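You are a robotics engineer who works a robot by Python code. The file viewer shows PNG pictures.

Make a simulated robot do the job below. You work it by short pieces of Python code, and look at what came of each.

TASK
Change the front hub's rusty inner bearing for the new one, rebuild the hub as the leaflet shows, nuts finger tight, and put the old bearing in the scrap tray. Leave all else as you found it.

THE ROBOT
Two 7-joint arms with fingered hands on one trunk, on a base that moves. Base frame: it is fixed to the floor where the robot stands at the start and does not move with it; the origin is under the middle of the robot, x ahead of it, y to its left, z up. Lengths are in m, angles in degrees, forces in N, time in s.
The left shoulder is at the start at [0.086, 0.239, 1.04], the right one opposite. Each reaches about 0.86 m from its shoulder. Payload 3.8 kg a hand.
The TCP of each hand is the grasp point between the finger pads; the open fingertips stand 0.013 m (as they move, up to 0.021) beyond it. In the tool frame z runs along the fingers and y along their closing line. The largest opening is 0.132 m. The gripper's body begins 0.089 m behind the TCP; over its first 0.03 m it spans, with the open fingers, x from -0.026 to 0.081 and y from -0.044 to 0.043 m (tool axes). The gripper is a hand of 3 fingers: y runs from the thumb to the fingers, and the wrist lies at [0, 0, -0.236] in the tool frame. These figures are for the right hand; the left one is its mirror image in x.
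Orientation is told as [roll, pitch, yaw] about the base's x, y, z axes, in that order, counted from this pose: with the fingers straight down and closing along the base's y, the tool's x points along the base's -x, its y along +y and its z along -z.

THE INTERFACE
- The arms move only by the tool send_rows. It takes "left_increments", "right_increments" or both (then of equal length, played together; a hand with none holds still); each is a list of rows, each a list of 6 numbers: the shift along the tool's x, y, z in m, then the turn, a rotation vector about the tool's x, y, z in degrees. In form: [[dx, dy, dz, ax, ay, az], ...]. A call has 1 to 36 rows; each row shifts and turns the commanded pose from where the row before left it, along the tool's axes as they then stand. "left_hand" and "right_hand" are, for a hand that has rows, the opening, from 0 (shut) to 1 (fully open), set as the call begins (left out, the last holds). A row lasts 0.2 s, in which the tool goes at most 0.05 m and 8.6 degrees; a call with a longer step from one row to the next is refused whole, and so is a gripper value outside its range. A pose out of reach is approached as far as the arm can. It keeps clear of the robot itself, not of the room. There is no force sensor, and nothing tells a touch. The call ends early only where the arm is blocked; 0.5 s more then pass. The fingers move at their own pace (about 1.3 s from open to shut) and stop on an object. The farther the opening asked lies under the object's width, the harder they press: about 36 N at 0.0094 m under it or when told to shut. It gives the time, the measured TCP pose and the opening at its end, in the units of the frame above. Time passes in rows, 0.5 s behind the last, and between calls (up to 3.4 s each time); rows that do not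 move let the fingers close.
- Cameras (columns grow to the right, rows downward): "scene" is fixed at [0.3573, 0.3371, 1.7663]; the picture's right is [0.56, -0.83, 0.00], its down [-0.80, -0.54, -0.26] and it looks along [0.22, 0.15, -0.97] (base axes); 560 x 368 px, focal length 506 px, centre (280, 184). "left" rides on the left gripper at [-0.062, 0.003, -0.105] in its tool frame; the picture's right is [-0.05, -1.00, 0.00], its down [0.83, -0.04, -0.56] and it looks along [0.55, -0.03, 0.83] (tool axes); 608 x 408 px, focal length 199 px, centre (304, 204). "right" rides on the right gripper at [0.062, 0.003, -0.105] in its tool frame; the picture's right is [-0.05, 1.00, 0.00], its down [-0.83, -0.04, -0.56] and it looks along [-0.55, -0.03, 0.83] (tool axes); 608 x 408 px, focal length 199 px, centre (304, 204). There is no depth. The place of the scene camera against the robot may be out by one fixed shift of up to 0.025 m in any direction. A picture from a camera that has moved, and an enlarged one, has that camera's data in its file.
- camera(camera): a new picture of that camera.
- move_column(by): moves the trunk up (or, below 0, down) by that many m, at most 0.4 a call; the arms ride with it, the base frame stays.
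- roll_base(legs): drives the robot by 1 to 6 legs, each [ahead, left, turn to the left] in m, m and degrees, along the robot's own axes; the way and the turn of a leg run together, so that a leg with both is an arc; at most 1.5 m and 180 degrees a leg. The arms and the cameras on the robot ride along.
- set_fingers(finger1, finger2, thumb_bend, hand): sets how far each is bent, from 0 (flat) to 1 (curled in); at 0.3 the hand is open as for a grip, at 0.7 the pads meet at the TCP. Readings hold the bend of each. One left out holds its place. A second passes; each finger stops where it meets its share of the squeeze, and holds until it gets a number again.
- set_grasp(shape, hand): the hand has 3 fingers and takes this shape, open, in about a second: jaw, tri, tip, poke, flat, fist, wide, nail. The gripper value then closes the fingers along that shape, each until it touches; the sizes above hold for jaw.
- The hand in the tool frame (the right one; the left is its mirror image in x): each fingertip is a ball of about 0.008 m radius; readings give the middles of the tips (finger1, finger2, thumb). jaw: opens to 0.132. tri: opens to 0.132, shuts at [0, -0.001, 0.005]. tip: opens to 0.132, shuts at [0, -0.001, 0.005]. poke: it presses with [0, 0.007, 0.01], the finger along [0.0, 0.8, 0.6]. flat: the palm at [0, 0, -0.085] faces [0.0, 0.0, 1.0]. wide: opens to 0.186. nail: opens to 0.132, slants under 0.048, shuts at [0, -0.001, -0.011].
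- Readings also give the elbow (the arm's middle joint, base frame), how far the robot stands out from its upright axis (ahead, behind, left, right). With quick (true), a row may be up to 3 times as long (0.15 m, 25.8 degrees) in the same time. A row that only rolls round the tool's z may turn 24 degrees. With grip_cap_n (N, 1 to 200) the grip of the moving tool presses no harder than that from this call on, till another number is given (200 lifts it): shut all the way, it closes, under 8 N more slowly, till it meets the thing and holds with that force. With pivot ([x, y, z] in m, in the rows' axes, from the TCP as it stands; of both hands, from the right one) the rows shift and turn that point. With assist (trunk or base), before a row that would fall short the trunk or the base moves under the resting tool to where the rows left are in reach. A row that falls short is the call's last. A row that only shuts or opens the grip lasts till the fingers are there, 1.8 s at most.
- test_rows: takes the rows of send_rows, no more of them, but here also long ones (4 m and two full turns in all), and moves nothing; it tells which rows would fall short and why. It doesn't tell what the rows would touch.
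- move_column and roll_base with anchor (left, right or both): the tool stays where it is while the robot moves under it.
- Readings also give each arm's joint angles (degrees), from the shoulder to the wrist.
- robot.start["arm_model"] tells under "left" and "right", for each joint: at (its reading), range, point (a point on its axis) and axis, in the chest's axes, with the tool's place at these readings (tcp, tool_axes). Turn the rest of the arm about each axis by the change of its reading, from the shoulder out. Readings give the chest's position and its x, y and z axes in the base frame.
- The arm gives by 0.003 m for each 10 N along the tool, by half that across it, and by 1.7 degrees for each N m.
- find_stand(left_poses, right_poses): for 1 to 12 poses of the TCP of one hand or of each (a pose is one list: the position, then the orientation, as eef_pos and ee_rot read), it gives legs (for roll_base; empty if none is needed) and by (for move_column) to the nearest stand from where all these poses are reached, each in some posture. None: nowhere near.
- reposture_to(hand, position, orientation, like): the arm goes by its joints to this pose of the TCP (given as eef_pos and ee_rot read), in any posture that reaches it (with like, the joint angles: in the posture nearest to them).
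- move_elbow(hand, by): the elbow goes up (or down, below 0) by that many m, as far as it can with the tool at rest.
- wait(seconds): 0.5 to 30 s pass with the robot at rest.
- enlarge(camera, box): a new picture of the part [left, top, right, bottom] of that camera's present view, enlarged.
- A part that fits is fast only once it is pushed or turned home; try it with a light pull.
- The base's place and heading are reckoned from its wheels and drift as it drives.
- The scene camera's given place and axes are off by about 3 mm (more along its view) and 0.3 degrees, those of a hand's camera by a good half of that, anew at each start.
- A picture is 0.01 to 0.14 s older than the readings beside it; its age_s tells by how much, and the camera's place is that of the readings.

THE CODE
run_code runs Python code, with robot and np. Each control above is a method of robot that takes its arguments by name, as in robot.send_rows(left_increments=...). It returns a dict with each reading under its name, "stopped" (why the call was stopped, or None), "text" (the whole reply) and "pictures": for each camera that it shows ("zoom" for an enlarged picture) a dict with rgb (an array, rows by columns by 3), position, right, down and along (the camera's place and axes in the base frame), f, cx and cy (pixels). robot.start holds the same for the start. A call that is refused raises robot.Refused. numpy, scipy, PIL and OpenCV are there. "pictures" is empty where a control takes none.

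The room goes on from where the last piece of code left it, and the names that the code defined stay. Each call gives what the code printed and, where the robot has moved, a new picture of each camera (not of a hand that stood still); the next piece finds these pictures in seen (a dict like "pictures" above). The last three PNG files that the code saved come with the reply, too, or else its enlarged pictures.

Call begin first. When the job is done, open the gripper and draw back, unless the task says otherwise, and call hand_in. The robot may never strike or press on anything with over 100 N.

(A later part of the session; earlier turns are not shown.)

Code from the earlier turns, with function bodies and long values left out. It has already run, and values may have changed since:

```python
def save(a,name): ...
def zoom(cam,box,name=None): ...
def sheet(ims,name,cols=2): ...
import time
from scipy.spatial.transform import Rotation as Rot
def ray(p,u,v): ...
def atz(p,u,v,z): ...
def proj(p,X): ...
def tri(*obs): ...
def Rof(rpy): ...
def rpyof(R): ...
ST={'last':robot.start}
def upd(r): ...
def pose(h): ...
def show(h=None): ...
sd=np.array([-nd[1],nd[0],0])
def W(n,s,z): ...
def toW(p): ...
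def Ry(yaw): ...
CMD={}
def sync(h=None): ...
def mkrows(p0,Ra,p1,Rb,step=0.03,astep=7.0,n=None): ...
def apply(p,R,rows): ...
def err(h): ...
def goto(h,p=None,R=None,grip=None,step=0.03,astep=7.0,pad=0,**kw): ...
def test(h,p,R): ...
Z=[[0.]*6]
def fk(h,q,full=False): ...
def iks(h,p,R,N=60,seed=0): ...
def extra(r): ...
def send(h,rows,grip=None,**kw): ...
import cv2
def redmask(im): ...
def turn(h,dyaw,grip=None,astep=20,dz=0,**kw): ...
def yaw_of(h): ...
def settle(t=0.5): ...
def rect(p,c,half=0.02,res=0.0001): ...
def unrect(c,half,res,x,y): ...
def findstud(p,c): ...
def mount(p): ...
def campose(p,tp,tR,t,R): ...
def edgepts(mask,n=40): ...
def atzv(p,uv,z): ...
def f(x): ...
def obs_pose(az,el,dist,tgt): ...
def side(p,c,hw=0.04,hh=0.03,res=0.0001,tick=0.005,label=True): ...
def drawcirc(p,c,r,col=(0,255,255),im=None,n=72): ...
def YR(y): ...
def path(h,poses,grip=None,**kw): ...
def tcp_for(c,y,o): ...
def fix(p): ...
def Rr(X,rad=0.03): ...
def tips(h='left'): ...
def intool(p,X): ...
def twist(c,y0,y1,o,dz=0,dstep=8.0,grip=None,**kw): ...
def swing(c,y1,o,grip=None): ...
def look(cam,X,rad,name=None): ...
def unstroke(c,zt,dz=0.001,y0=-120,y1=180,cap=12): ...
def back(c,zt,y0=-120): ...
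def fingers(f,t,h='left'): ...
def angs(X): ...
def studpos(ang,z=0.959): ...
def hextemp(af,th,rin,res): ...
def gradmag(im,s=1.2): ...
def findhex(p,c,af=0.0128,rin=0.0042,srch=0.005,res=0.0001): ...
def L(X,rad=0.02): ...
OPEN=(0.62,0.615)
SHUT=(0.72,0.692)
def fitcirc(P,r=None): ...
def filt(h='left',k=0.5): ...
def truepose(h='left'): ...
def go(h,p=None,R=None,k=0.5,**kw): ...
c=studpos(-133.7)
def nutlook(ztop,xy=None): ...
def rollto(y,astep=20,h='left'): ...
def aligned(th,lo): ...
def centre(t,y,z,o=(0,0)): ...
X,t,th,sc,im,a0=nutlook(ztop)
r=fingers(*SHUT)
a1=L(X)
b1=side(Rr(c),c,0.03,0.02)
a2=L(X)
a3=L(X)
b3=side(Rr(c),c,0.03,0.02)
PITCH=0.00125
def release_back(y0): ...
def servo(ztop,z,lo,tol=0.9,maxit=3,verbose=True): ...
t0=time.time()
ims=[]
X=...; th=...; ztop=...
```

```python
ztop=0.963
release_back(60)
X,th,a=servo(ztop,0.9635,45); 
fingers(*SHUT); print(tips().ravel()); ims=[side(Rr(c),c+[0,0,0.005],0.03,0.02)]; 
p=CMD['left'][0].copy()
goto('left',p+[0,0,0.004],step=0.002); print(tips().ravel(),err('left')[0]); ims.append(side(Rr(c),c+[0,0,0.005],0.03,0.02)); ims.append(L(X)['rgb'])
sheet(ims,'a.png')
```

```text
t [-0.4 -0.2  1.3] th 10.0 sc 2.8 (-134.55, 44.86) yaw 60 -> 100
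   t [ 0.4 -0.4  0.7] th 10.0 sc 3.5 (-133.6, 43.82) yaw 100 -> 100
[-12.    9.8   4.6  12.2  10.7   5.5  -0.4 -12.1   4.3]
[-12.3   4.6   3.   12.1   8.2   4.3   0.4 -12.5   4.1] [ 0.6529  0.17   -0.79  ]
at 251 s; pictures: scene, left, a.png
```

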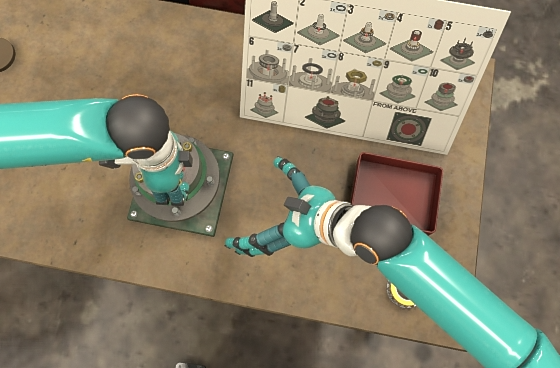

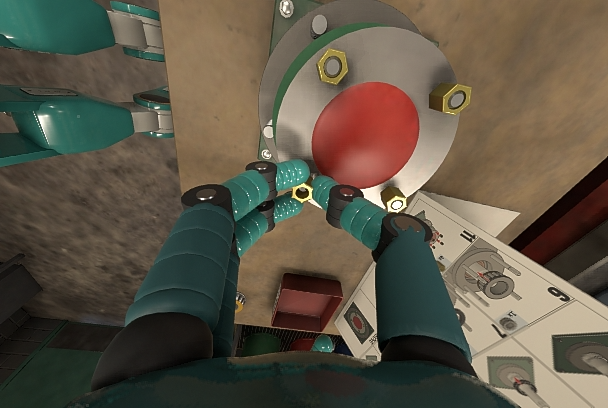

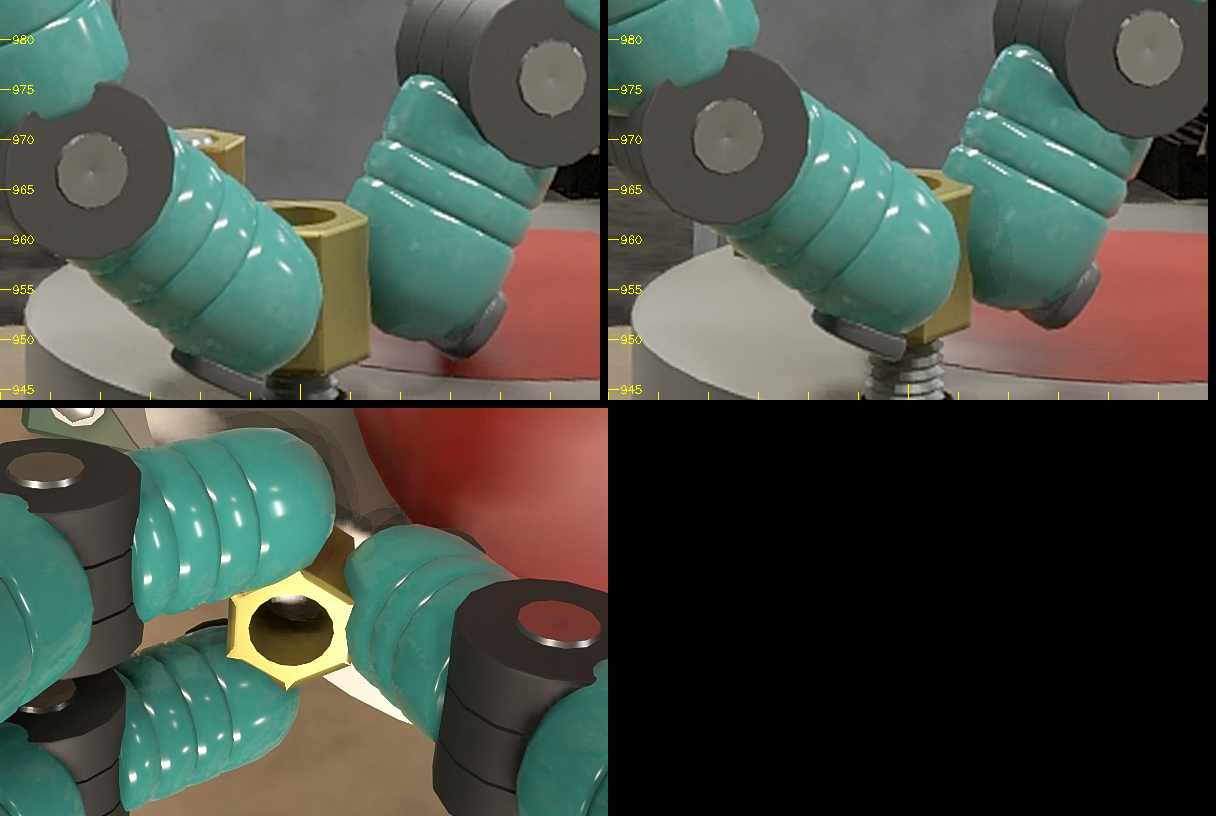

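```python
p=CMD['left'][0].copy()
goto('left',p+[0,0,0.016],step=0.003); print(tips().ravel(),err('left')[0]); 
b=side(Rr(c+[0,0,0.01]),c+[0,0,0.015],0.03,0.02); a=L(CMD['left'][0])
go('left',p+[0,0,0.04],step=0.01)
PARK=[W(-0.15,0.02+0.055*i,0) for i in range(4)]
go('left',PARK[0]+[0,0,1.0],YR(90),step=0.02); go('left',PARK[0]+[0,0,0.86],step=0.02); print(tips().ravel())
A=L(PARK[0]+[0,0,0.8],0.07); B=Rr(PARK[0]+[0,0,0.81],0.07)
def hp(im): g=im.astype(np.float32).mean(2); return cv2.GaussianBlur(g,(0,0),1.5)-cv2.GaussianBlur(g,(0,0),10)
def sweep(A,B,c,zs,half=0.02):
    out=[]
    for z in zs:
        u=hp(rect(A,[c[0],c[1],z],half,0.0003)); v=hp(rect(B,[c[0],c[1],z],half+0.004,0.0003))
        f=cv2.matchTemplate(v,u,cv2.TM_CCOEFF_NORMED); y,x=np.unravel_index(f.argmax(),f.shape); m=(f.shape[0]-1)/2
        out.append((z,round(float(f.max()),2),round((x-m)*0.3,1),round((y-m)*0.3,1)))
    return out
sheet([a['rgb'],b,A['rgb'],B['rgb'][::-1,::-1]],'a.png')
for o in sweep(A,B,PARK[0]+0.04*sd,np.arange(0.79,0.812,0.002)): print(o)
```

```text
[-12.3   6.1   3.3  12.1   8.2   4.3   0.4 -12.5   4.1] [-0.6471 -0.73   -2.09  ]
[-12.3   6.1   3.3  12.1   8.2   4.3   0.4 -12.5   4.1]
(np.float64(0.79), 0.14, np.float64(-2.2), np.float64(2.8))
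(np.float64(0.792), 0.15, np.float64(0.8), np.float64(2.2))
(np.float64(0.794), 0.16, np.float64(4.0), np.float64(1.6))
(np.float64(0.796), 0.05, np.float64(-2.6), np.float64(1.3))
(np.float64(0.798), 0.07, np.float64(0.8), np.float64(0.8))
(np.float64(0.8), 0.2, np.float64(-4.0), np.float64(2.0))
(np.float64(0.802), 0.47, np.float64(-3.2), np.float64(4.0))
(np.float64(0.804), 0.36, np.float64(0.2), np.float64(3.2))
(np.float64(0.806), 0.34, np.float64(3.8), np.float64(2.8))
(np.float64(0.808), 0.08, np.float64(-1.6), np.float64(-2.0))
(np.float64(0.81), 0.08, np.float64(2.0), np.float64(-3.2))
(np.float64(0.812), 0.06, np.float64(4.0), np.float64(-3.8))
at 257 s; pictures: scene, left, a.png
```

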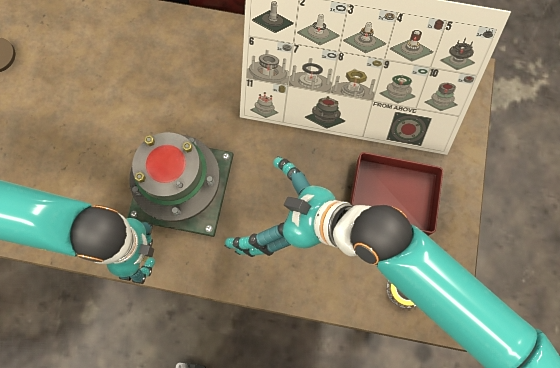

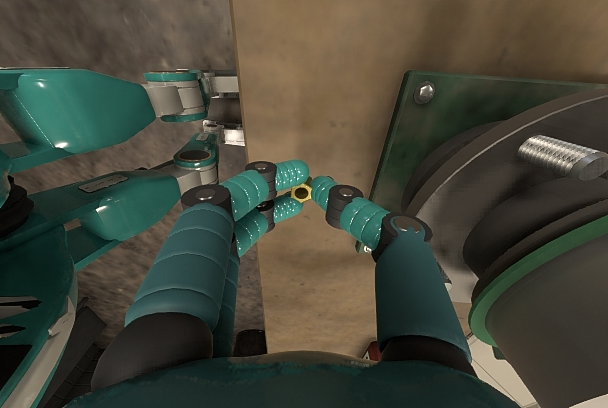

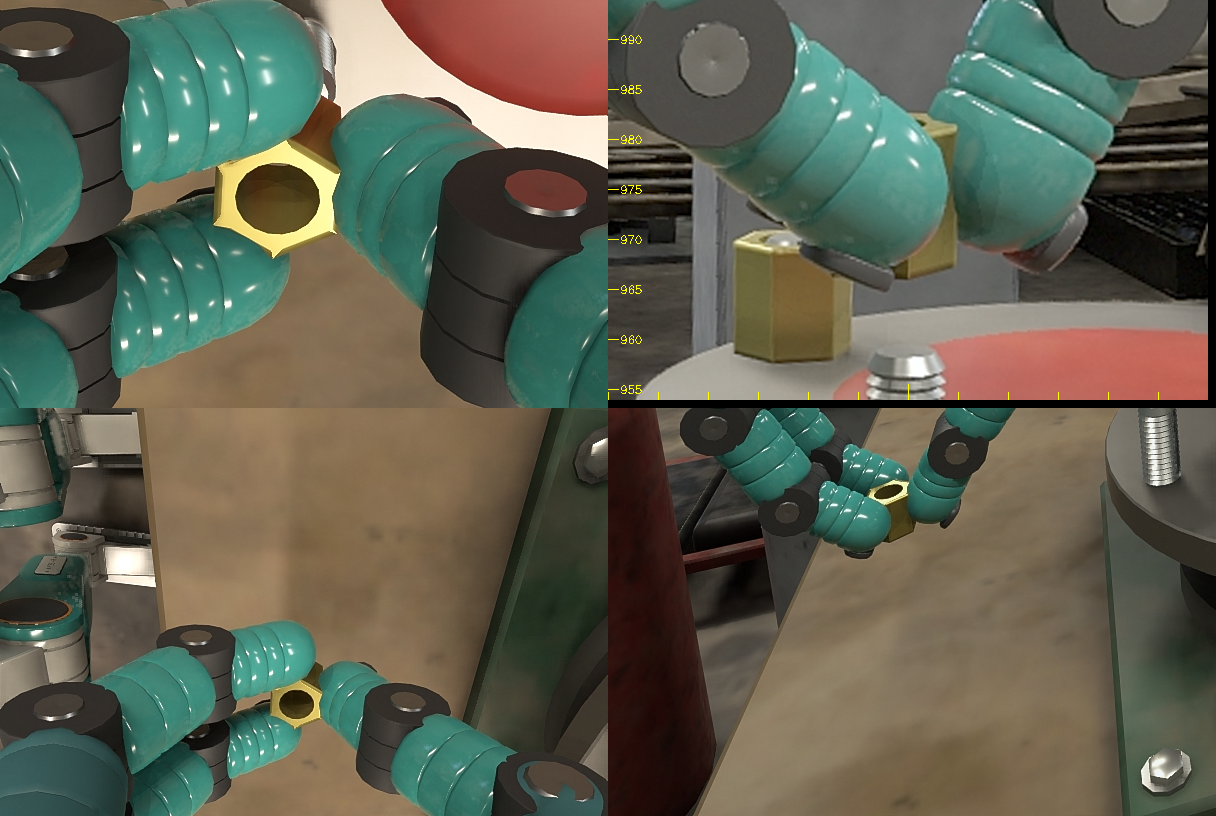

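```python
go('left',PARK[0]+[0,0,0.835],step=0.012)
ims=[]
for z in (0.825,0.821,0.818):
    goto('left',PARK[0]+[0,0,z],step=0.004); print(z,pose('left')[0],tips().ravel())
    ims.append(side(Rr(PARK[0]+[0,0,0.81]),PARK[0]+[0,0,0.812],0.03,0.02)); ims.append(L(PARK[0]+[0,0,0.815])['rgb'])
sheet(ims,'a.png')
```

```text
0.825 [0.3325 0.6048 0.824 ] [-12.3   6.1   3.3  12.1   8.2   4.3   0.4 -12.5   4.1]
0.821 [0.3335 0.6065 0.8198] [-12.3   6.1   3.3  12.1   8.2   4.3   0.4 -12.5   4.1]
0.818 [0.3332 0.6052 0.8175] [-12.3   6.1   3.3  12.1   8.2   4.3   0.4 -12.5   4.1]
at 260 s; pictures: scene, left, a.png
```

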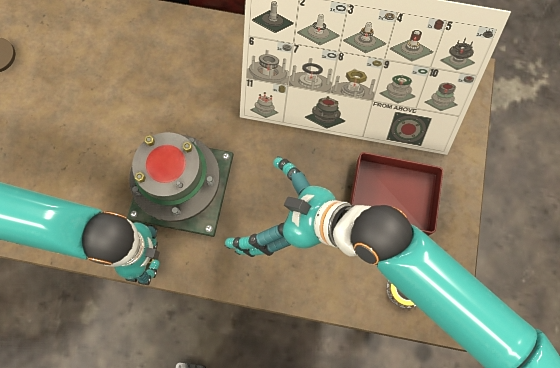

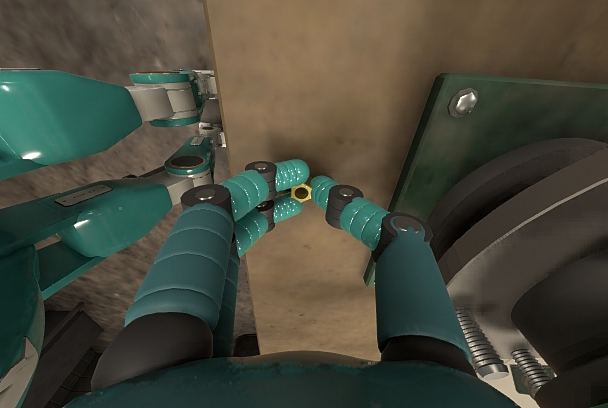

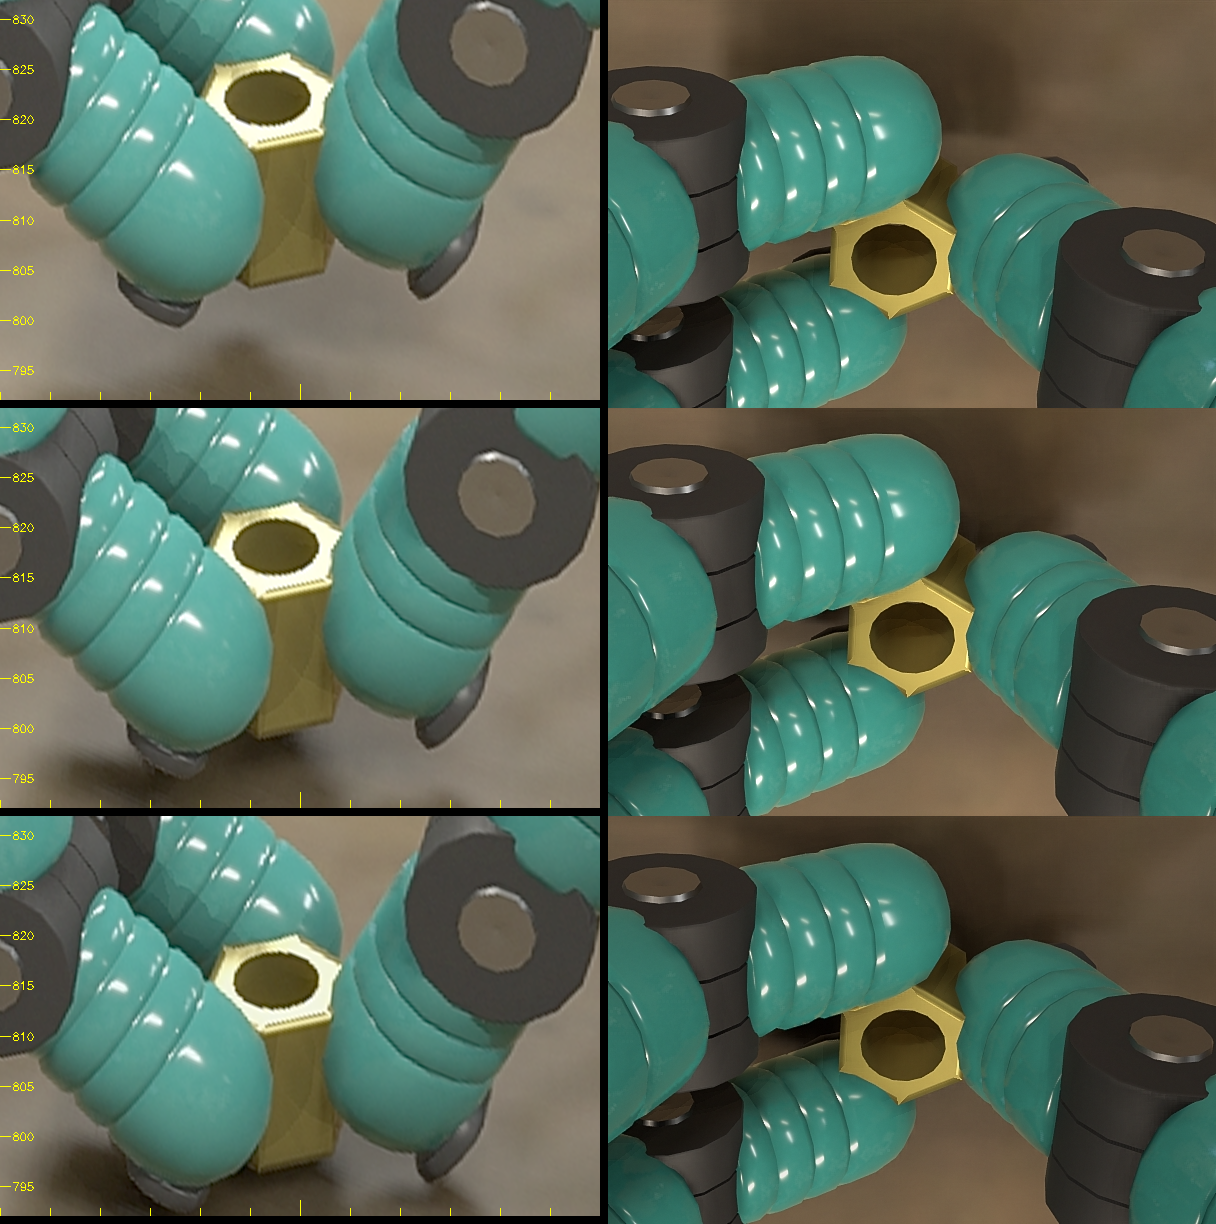

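```python
ims=[]
for z in (0.816,0.814):
    goto('left',PARK[0]+[0,0,z],step=0.004); print(z,pose('left')[0],tips().ravel())
    ims.append(side(Rr(PARK[0]+[0,0,0.81]),PARK[0]+[0,0,0.808],0.03,0.02))
sheet(ims,'a.png')
```

```text
0.816 [0.3324 0.6066 0.8158] [-12.3   6.1   3.3  12.1   8.2   4.3   0.4 -12.5   4.1]
0.814 [0.3324 0.606  0.8144] [-12.3   6.1   3.3  12.1   8.2   4.3   0.1 -10.9   3.8]
at 261 s; pictures: scene, left, a.png
```

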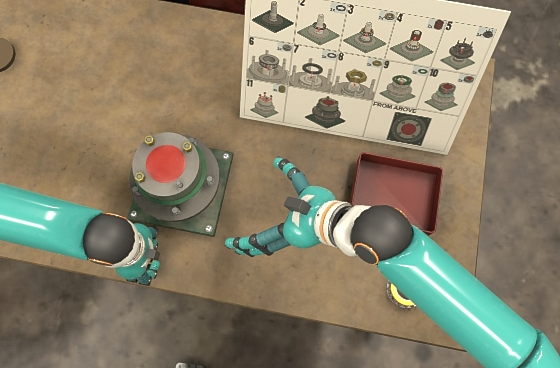

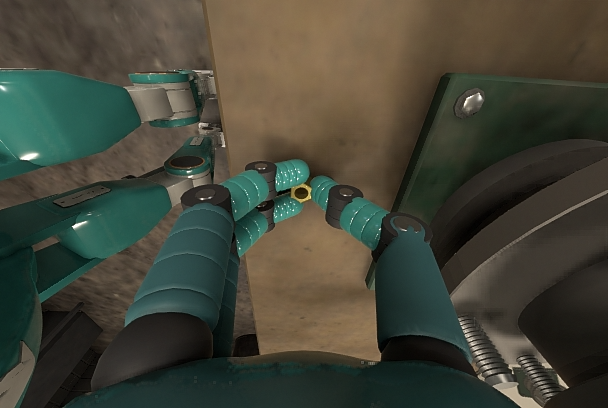

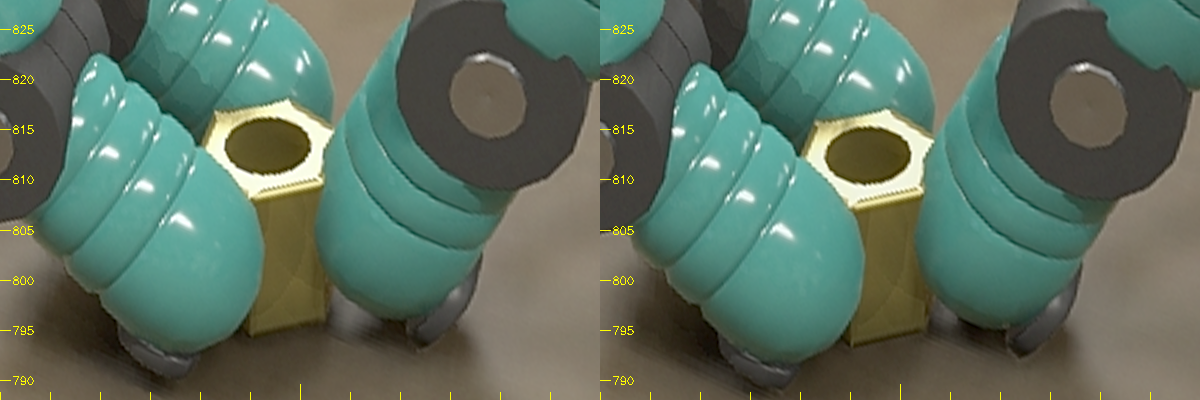

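```python
TZ=0.800
goto('left',PARK[0]+[0,0,0.8155]); fingers(0.655,0.645); settle(); filt()
go('left',CMD['left'][0]+[0,0,0.03],step=0.008); a=L(PARK[0]+[0,0,0.814]); X,th,sc,im=findhex(a,PARK[0]+[0,0,0.814]); print(toW(X),th,sc)
PARKED=[X]
fingers(*OPEN)
go('left',PARK[0]+[0,0,1.0]); 
HA=0.5
c=studpos(-45+HA); go('left',c+[0,0,0.04],YR(90)); rollto(-120,23.9); filt()
go('left',c+[0,0,0.018]); 
X,t,th,sc,im2,a2=nutlook(0.959,c); print(t,th,sc,angs(X))
sheet([a['rgb'],a2['rgb']],'a.png')
```

```text
[-0.15    0.0202  0.814 ] 56.0 3.7885255813598633
[ 1.7084  0.1791 17.1745] 32.0 2.906956434249878 (-41.94, 45.99)
at 272 s; pictures: scene, left, a.png
```

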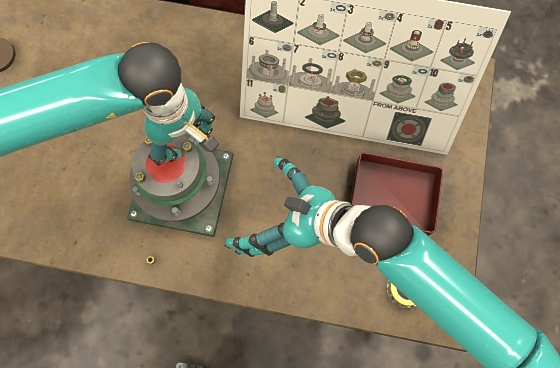

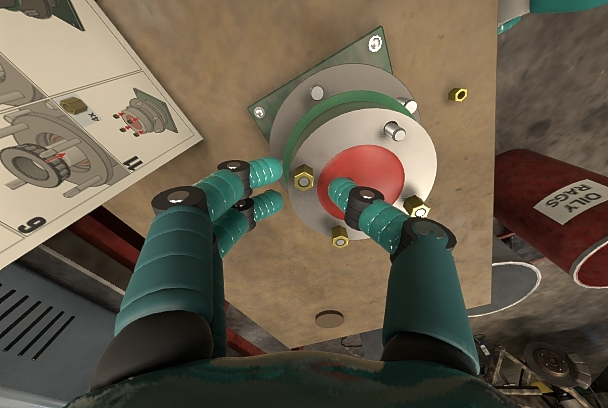

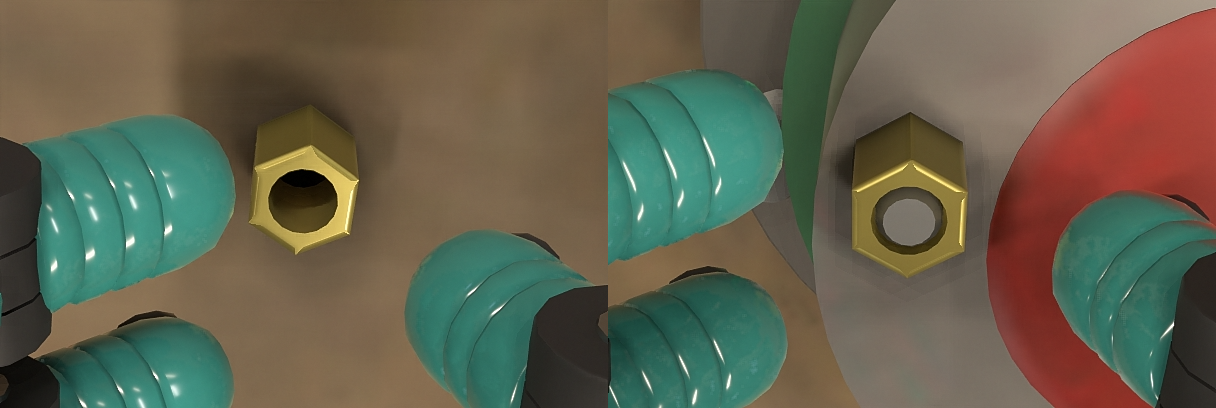

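```python
def unscrew(c,nst=4,zt0=0.959,ims=None,cap=10):
    ztop=zt0; send('left',Z,grip_cap_n=cap)
    for k in range(nst):
        if k: release_back(-140)
        X,th,a=servo(ztop,max(0.961,ztop-0.001),-150,tol=1.0)
        if ims is not None: ims.append(side(Rr(c),c+[0,0,-0.005],0.015,0.015,0.0001,0.002))
        y0=yaw_of('left'); fingers(*SHUT); t1=tips()[:,1]
        rollto(min(y0+300,185),15); print(k,'y0',round(y0),t1,tips()[:,1],err('left')[0].round(1))
        ztop=min(ztop+PITCH*(yaw_of('left')-y0-8)/360,0.9628)
    return ztop
t0=time.time()
c=X.copy(); centre(t,-120,0.977); go('left',[*CMD['left'][0][:2],0.961],step=0.006)
ims=[]; ztop=unscrew(c,4,ims=ims)
release_back(60); X,th,a=servo(ztop,0.9635,35); ims.append(side(Rr(c),c+[0,0,-0.005],0.015,0.015,0.0001,0.002))
print(time.time()-t0); sheet(ims,'a.png',5)
```

```text
t [-0.7  0.8  2.3] th 32.0 sc 3.0 (-42.65, 45.29) yaw -120 -> -120
   t [0.4 0.2 2.9] th 32.0 sc 3.0 (-42.24, 45.95) yaw -120 -> -120
0 y0 -120 [  5.8   5.6 -10.1] [  5.1  -1.3 -11. ] [-0.4  0.8 -1.1]
   t [-0.9 -0.   2.4] th 38.0 sc 2.9 (-43.93, 45.09) yaw -140 -> -112
   t [ 0.  -1.5  2. ] th 38.0 sc 3.1 (-45.16, 44.25) yaw -112 -> -112
   t [1.  0.2 1.9] th 38.0 sc 3.1 (-43.12, 44.37) yaw -112 -> -112
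1 y0 -112 [ 6.2  5.9 -9.9] [  5.4   5.1 -16. ] [ 3.   0.2 -1.5]
   t [1.8 0.5 0.6] th 36.0 sc 2.9 (-39.86, 43.61) yaw -140 -> -114
   t [ 1.6 -0.   1. ] th 36.0 sc 2.9 (-38.42, 43.41) yaw -114 -> -114
   t [0.5 0.  1. ] th 36.0 sc 2.9 (-38.92, 43.68) yaw -114 -> -114
2 y0 -114 [  7.9   9.  -11.5] [  5.3   5.5 -11.3] [ 3.2  0.7 -1. ]
   t [ 2.4  1.4 -1. ] th 40.0 sc 2.8 (-38.22, 45.2) yaw -140 -> -110
   t [-1.  -0.6 -1.1] th 40.0 sc 3.1 (-38.64, 45.29) yaw -110 -> -110
   t [0.6 0.8 0. ] th 40.0 sc 3.0 (-38.53, 44.6) yaw -110 -> -110
3 y0 -110 [  7.1   8.5 -11.9] [  5.9   5.6 -12.3] [ 0.5  2.5 -0.8]
   t [ 0.7  1.6 -2. ] th 20.0 sc 2.9 (-41.49, 45.13) yaw 60 -> 50
   t [ 1.4  1.1 -0.7] th 20.0 sc 3.1 (-41.68, 44.81) yaw 50 -> 50
   t [ 1.2 -0.   0. ] th 20.0 sc 3.1 (-41.34, 44.56) yaw 50 -> 50
604.9302315711975
at 346 s; pictures: scene, left, a.png
```

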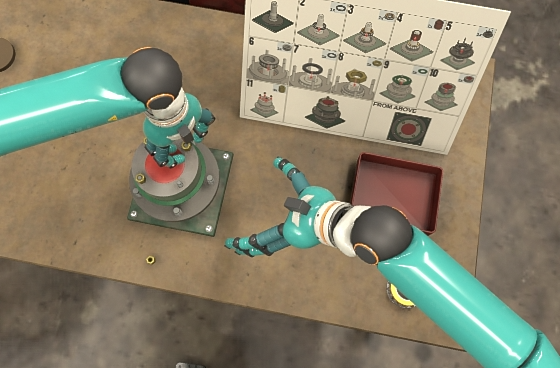

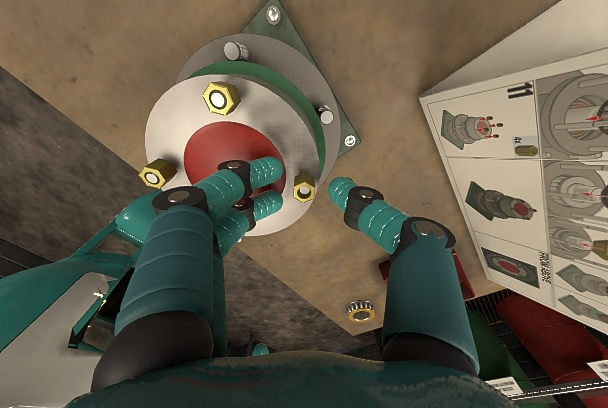

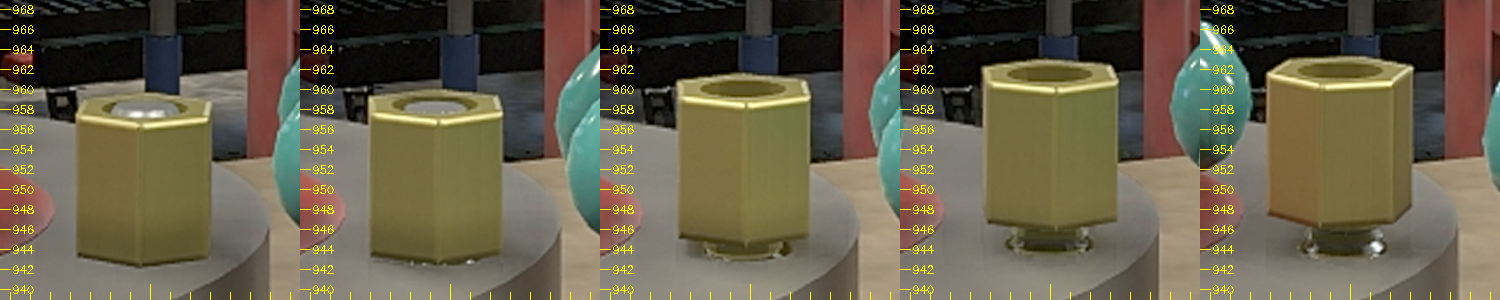

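```python
def pullnut(c):
    fingers(*SHUT); settle(); t1=tips()[:,1]; p=CMD['left'][0].copy()
    goto('left',p+[0,0,0.005],step=0.002); print(t1,tips()[:,1],err('left')[0])
    b1=side(Rr(c),c+[0,0,0.002],0.02,0.02)
    return b1
def liftnut(c):
    goto('left',CMD['left'][0]+[0,0,0.016],step=0.003); print(tips()[:,1],err('left')[0])
    b=side(Rr(c+[0,0,0.01]),c+[0,0,0.012],0.02,0.02); filt(); return b
b1=pullnut(c); b2=liftnut(c); a=L(CMD['left'][0]); sheet([b1,b2,a['rgb']],'a.png',3)
```

```text
[  4.6   4.3 -11.1] [  3.6   5.2 -11.1] [ 0.2255  0.3195 -0.35  ]
[  3.6   5.2 -11.1] [ 1.3255 -0.2805 -2.65  ]
at 354 s; pictures: scene, left, a.png
```

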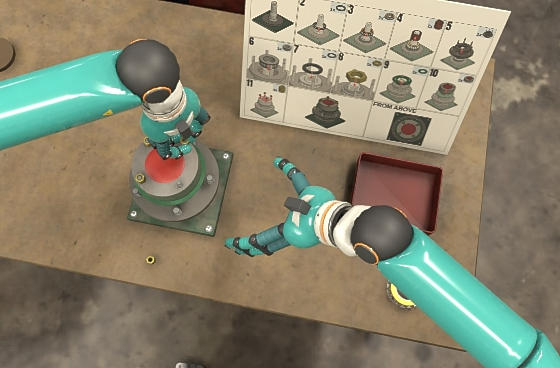

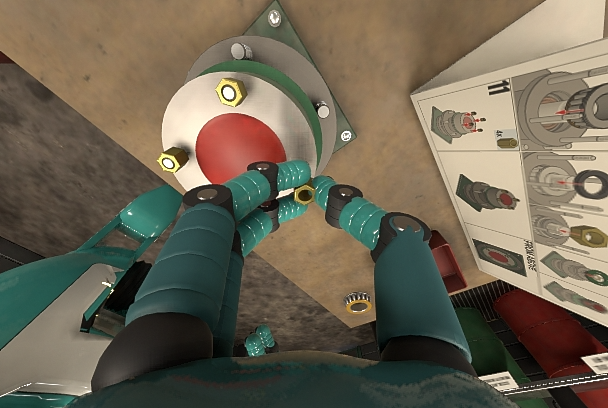

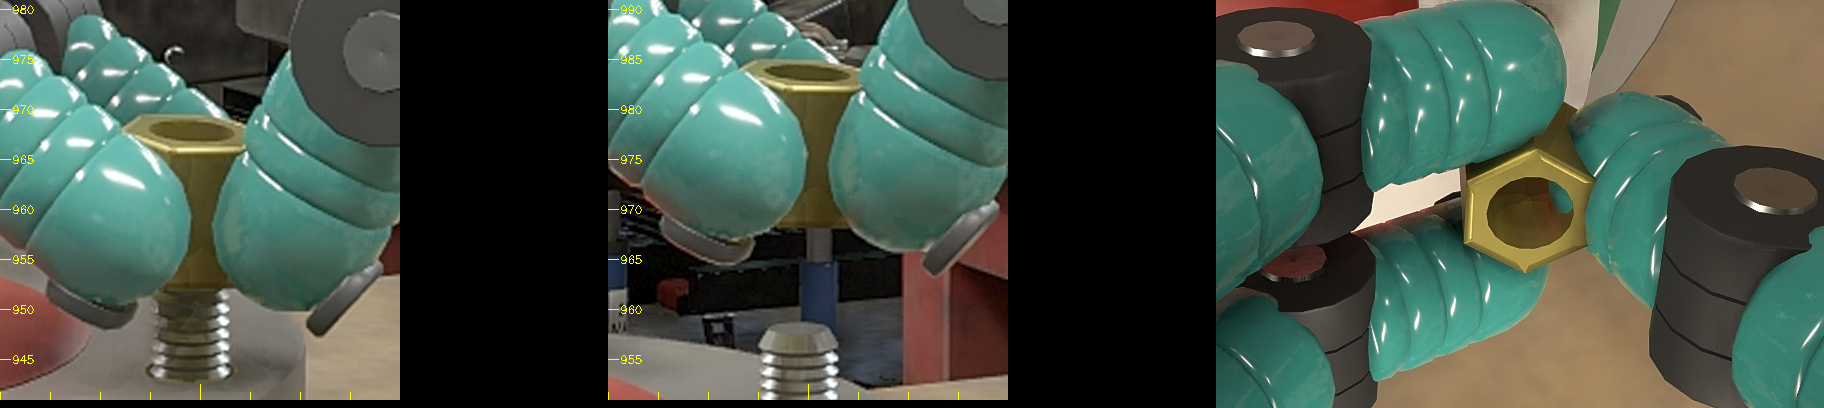

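```python
def parknut(i,zend=0.816):
    go('left',[*CMD['left'][0][:2],1.0],step=0.015)
    go('left',PARK[i]+[0,0,1.0],YR(90),step=0.03); go('left',PARK[i]+[0,0,0.85],step=0.03); go('left',PARK[i]+[0,0,0.826],step=0.01)
    goto('left',PARK[i]+[0,0,zend],step=0.004); b0=side(Rr(PARK[i]+[0,0,0.81]),PARK[i]+[0,0,0.81],0.02,0.02); print(pose('left')[0],tips()[:,1])
    fingers(0.685,0.668); b1=side(Rr(PARK[i]+[0,0,0.81]),PARK[i]+[0,0,0.81],0.02,0.02); print(tips()[:,1])
    fingers(0.65,0.64); filt()
    go('left',CMD['left'][0]+[0,0,0.03],step=0.008); a=L(PARK[i]+[0,0,0.814]); X,th,sc,im=findhex(a,PARK[i]+[0,0,0.814]); print('parked',toW(X),th,sc)
    PARKED.append(X); fingers(*OPEN); go('left',PARK[i]+[0,0,1.0],step=0.04)
    return [b0,b1,a['rgb'][:400,104:504]]
ims=parknut(1); sheet(ims,'a.png',3)
```

```text
[0.3095 0.656  0.817 ] [  3.6   5.2 -11.1]
[ 11.2  12.2 -15.6]
parked [-0.1523  0.0759  0.814 ] 0.0 3.8162598609924316
at 366 s; pictures: scene, left, a.png
```

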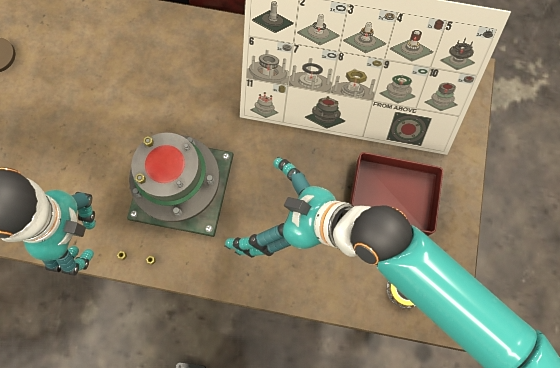

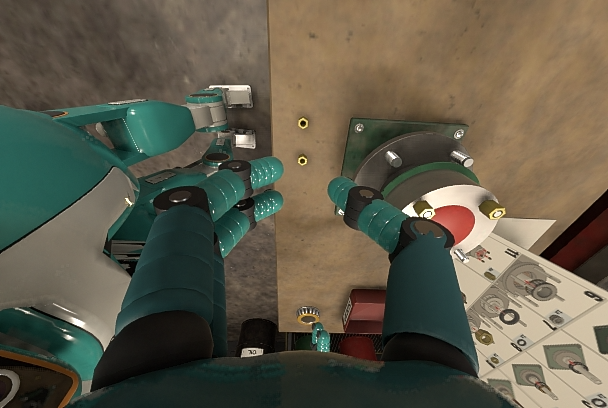

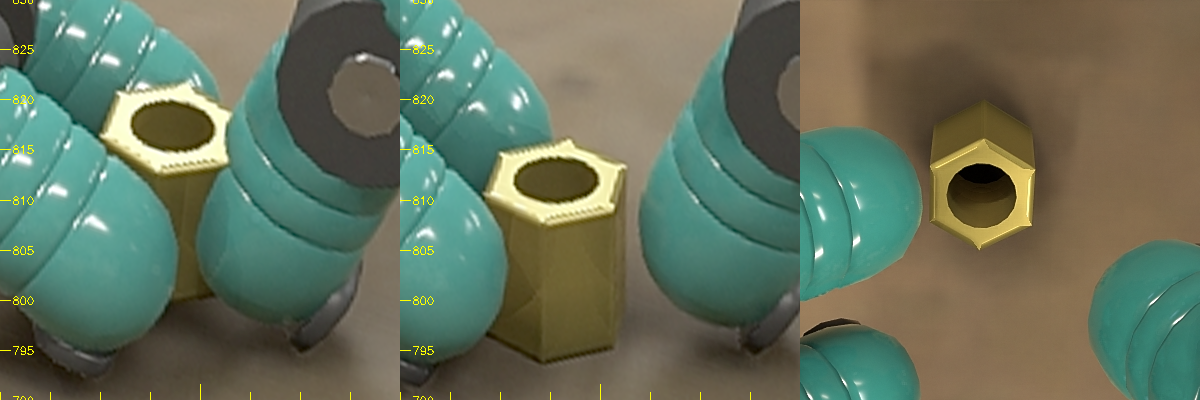

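```python
def approach(ang):
    c=studpos(ang); go('left',c+[0,0,0.04],step=0.04); rollto(-120,23.9); filt()
    go('left',c+[0,0,0.018]); X,t,th,sc,im2,a2=nutlook(0.959,c); print(t,th,sc,angs(X))
    if sc<2.3: raise RuntimeError('no nut')
    centre(t,aligned(th,-150),0.977); go('left',[*CMD['left'][0][:2],0.9615],step=0.006); return X
def unscrew(c,nst=4,zt0=0.959,ims=None,cap=10):
    ztop=zt0; send('left',Z,grip_cap_n=cap)
    for k in range(nst):
        if k: release_back(-125)
        X,th,a=servo(ztop,max(0.961,ztop-0.001),-150,tol=1.2,maxit=2)
        if ims is not None: ims.append(side(Rr(c),c+[0,0,-0.005],0.015,0.015,0.0001,0.002))
        y0=yaw_of('left'); fingers(*SHUT); t1=tips()[:,1]
        rollto(min(y0+300,185),15); print(k,'y0',round(y0),t1,tips()[:,1],err('left')[0].round(1))
        ztop=min(ztop+0.0013,0.9628)
    return ztop
t0=time.time(); ims=[]
c=approach(45+3.5); ztop=unscrew(c,4,ims=ims)
release_back(60); X,th,a=servo(ztop,0.966,35,maxit=2); ims.append(side(Rr(c),c+[0,0,-0.005],0.015,0.015,0.0001,0.002))
print(time.time()-t0); sheet(ims,'a.png',5)
```

```text
[ 1.0576 -0.925  19.9436] 38.0 3.312006711959839 (49.99, 46.94)
   t [ 0.4 -0.3  2.1] th 38.0 sc 3.4 (50.01, 48.31) yaw -112 -> -112
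0 y0 -112 [  7.5   6.6 -11.2] [  3.2   4.7 -11.8] [-0.2 -0.  -0.1]
   t [-0.2 -0.7  0.7] th 24.0 sc 3.5 (50.35, 47.42) yaw -125 -> -125
1 y0 -125 [  6.5   9.  -12.1] [ 5.2  6.5 -7.9] [-2.   1.9  0.9]
   t [ 0.3 -0.  -0.7] th 26.0 sc 3.4 (51.11, 46.36) yaw -125 -> -125
2 y0 -125 [  5.2   4.5 -10.6] [  5.2   5.  -13.5] [0.1 0.4 0.7]
   t [ 0.7 -0.8 -1.7] th 16.0 sc 3.2 (50.89, 47.7) yaw -125 -> -134
   t [ 0.3  0.5 -0.7] th 16.0 sc 3.2 (50.83, 46.6) yaw -134 -> -134
3 y0 -134 [  7.3   6.5 -11.7] [  4.9   5.8 -11.9] [ 0.8 -0.3 -0.1]
   t [-1.1 -1.3 -1.1] th 12.0 sc 2.9 (49.61, 46.76) yaw 60 -> 42
   t [-0.9  0.2  3.2] th 12.0 sc 3.3 (50.9, 47.46) yaw 42 -> 42
209.82869815826416
at 414 s; pictures: scene, left, a.png
```

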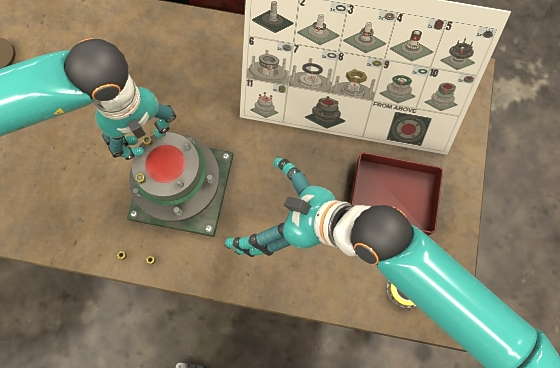

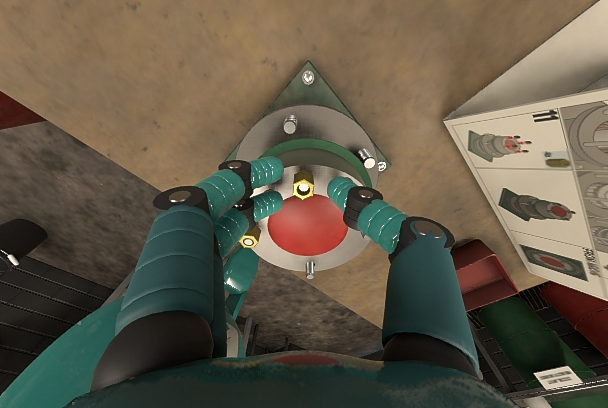

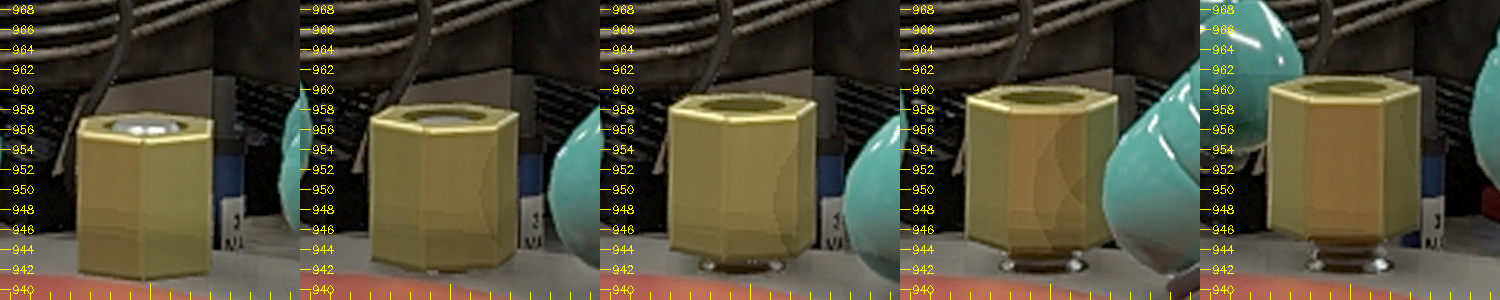

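```python
b1=pullnut(c); save(b1,'a.png')
```

```text
[  6.3   6.9 -10.9] [  6.3   6.9 -11. ] [1.443  0.2931 0.79  ]
at 416 s; pictures: scene, left, a.png
```

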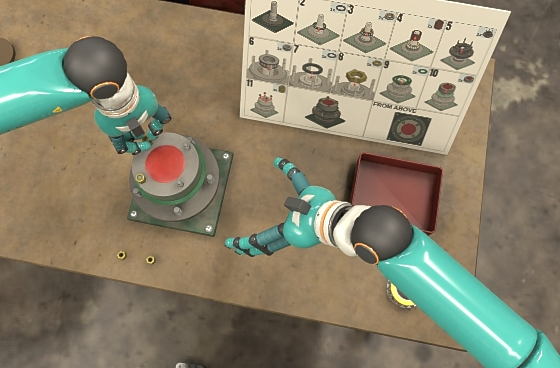

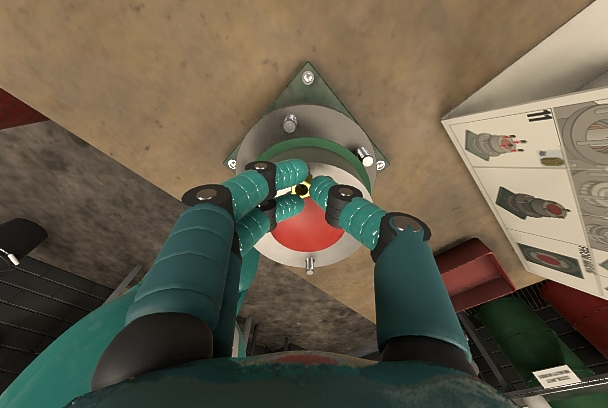

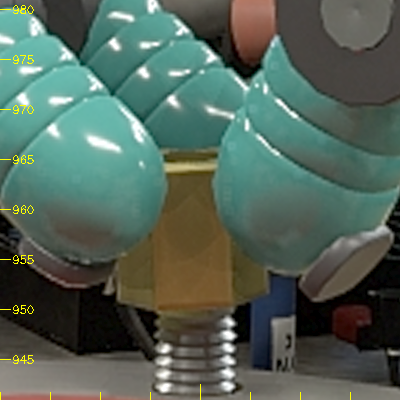

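```python
t0=time.time()
b2=liftnut(c); ims=[b2]+parknut(2,0.8168); sheet(ims,'a.png',4)
ims=[]
c=approach(135+5); ztop=unscrew(c,4,ims=ims)
release_back(60); X,th,a=servo(ztop,0.9655,35,maxit=2); ims.append(side(Rr(c),c+[0,0,-0.005],0.015,0.015,0.0001,0.002))
ims.append(cv2.resize(pullnut(c),(300,300)))
print(time.time()-t0); sheet(ims,'b.png',3)
```

```text
[  6.3   6.9 -11. ] [0.643  1.0931 0.99  ]
[0.2875 0.7074 0.8175] [  6.3   6.9 -11. ]
[ 11.5  11.5 -15.8]
parked [-0.1522  0.1305  0.814 ] 0.0 3.883056402206421
[ 2.6702  0.0981 17.0297] 38.0 2.985142707824707 (135.58, 46.53)
   t [ 0.1 -2.   2.6] th 38.0 sc 3.2 (137.3, 47.86) yaw -112 -> -112
   t [ 0.  -0.6  2.1] th 38.0 sc 3.2 (136.83, 48.16) yaw -112 -> -112
0 y0 -112 [  7.1   5.6 -12. ] [ -5.9   4.8 -12. ] [-0.4  1.2  0.4]
   t [-2.5 -0.3  1.1] th 58.0 sc 3.4 (142.18, 45.86) yaw -125 -> -92
   t [-1.1 -0.5  1.1] th 0.0 sc 3.9 (141.2, 45.11) yaw -92 -> -150
1 y0 -150 [  6.5  10.1 -11.5] [ -4.6   4.  -11. ] [-0.1  1.3 -0.7]
   t [-0.9 -0.1  0.4] th 54.0 sc 3.3 (142.74, 45.19) yaw -125 -> -96
   t [-1.   0.8 -0.7] th 54.0 sc 3.9 (142.69, 44.61) yaw -96 -> -96
SHORT [-9.0475 -6.9317  0.58  ] [-0.4033  1.9863 -1.5086]
Traceback (most recent call last):
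  File "code40", line 13, in unscrew
    rollto(min(y0+300,185),15); print(k,'y0',round(y0),t1,tips()[:,1],err('left')[0].round(1))
    ~~~~~~^^^^^^^^^^^^^^^^^^^^
  File "code30", line 2, in rollto
    return turn(h,y-yaw_of(h),astep=astep)
  File "code15", line 4, in turn
    return send(h,[[0,0,-dz/n,0,0,-dyaw/n]]*n,grip,**kw)
  File "code10", line 14, in send
    print('SHORT',e,ea); sync(h); raise RuntimeError('fell short / stopped')
                                  ^^^^^^^^^^^^^^^^^^^^^^^^^^^^^^^^^^^^^^^^^^
RuntimeError: fell short / stopped
at 470 s; pictures: scene, left, a.png
```

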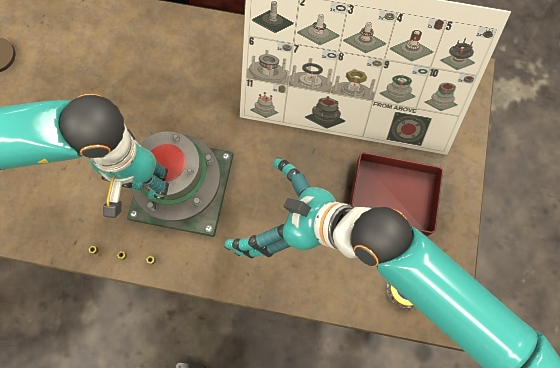

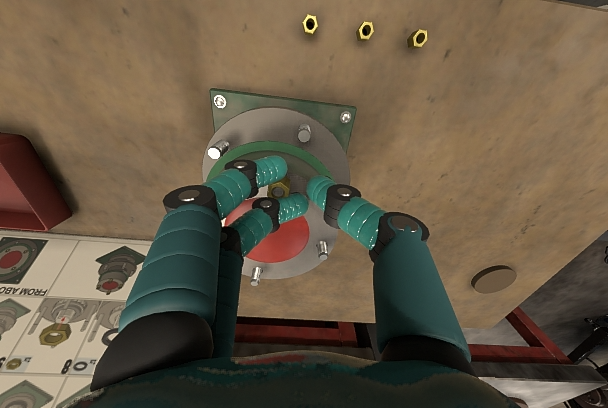

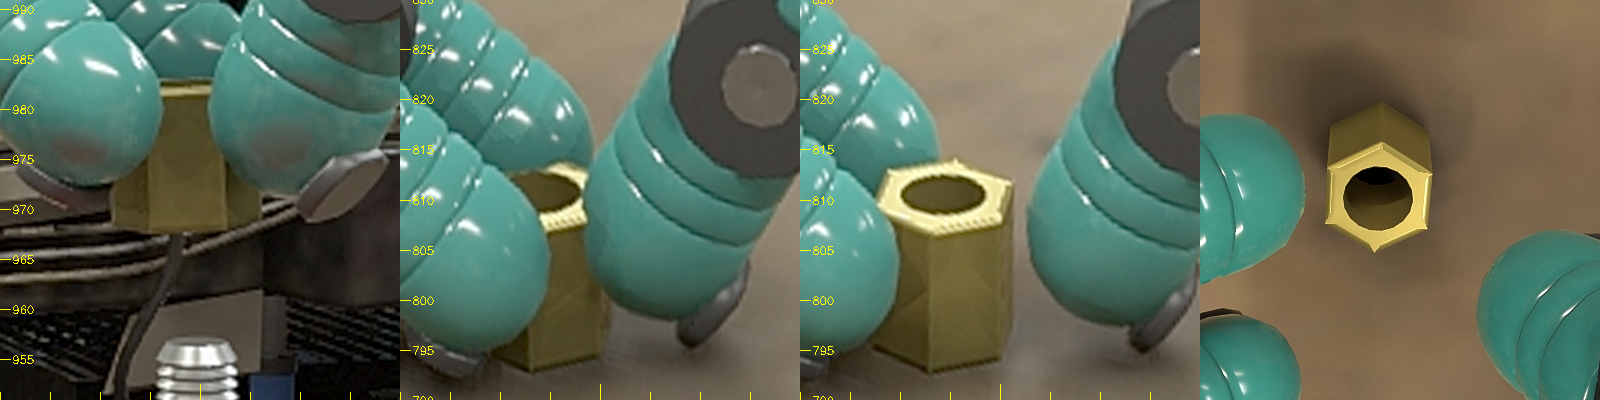

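```python
print(ST['last']['text']); a=L(studpos(142)); b=side(Rr(studpos(142)),studpos(142),0.03,0.02); sheet([a['rgb'],b]+ims,'a.png',2)
```

```text
time_s: 470.5
left_eef_pos: [0.4258, 0.6498, 0.9617]
left_ee_rot: [-0.5, -1.9, -153.8]
left_grip_width: 0.0166
left_shape: fingers
left_bend: [0.63, 0.72, 0.7]
left_fingertips: [[-0.0128, 0.0185, 0.007], [0.0118, 0.0039, 0.0028], [0.0008, -0.0096, 0.0038]]
left_joint angles: [97.4, 51.3, -78.8, 98.5, -82.3, 85.4, 161.0]
left_elbow: [0.2064, 0.8438, 1.2215]
right_eef_pos: [0.4995, 0.4687, 0.99]
right_ee_rot: [-0.1, -46.4, 97.7]
right_grip_width: 0.1317
right_shape: jaw
right_bend: [0.3, 0.3, 0.3]
right_fingertips: [[0.0124, 0.0741, 0.0053], [-0.0125, 0.0743, 0.0056], [-0.0003, -0.0747, 0.004]]
right_joint angles: [64.7, 68.6, -50.7, 115.6, 99.0, -49.2, -111.3]
right_elbow: [0.4533, 0.0109, 1.1364]
left joints allow a turn about the tool's z of: [330.0, -10.0]
trunk travel left (down, up): [-0.469, 0.012]
robot x, y, heading: [0.0464, 0.3721, 22.5]
stands out: [0.542, 0.28, 0.44, 0.559]
chest position: [0.0368, 0.3668, 1.1744]
chest axes: [[0.9083, 0.378, -0.1792], [-0.3842, 0.9233, 0.0001], [0.1655, 0.0687, 0.9838]]
at 470 s; pictures: a.png
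```

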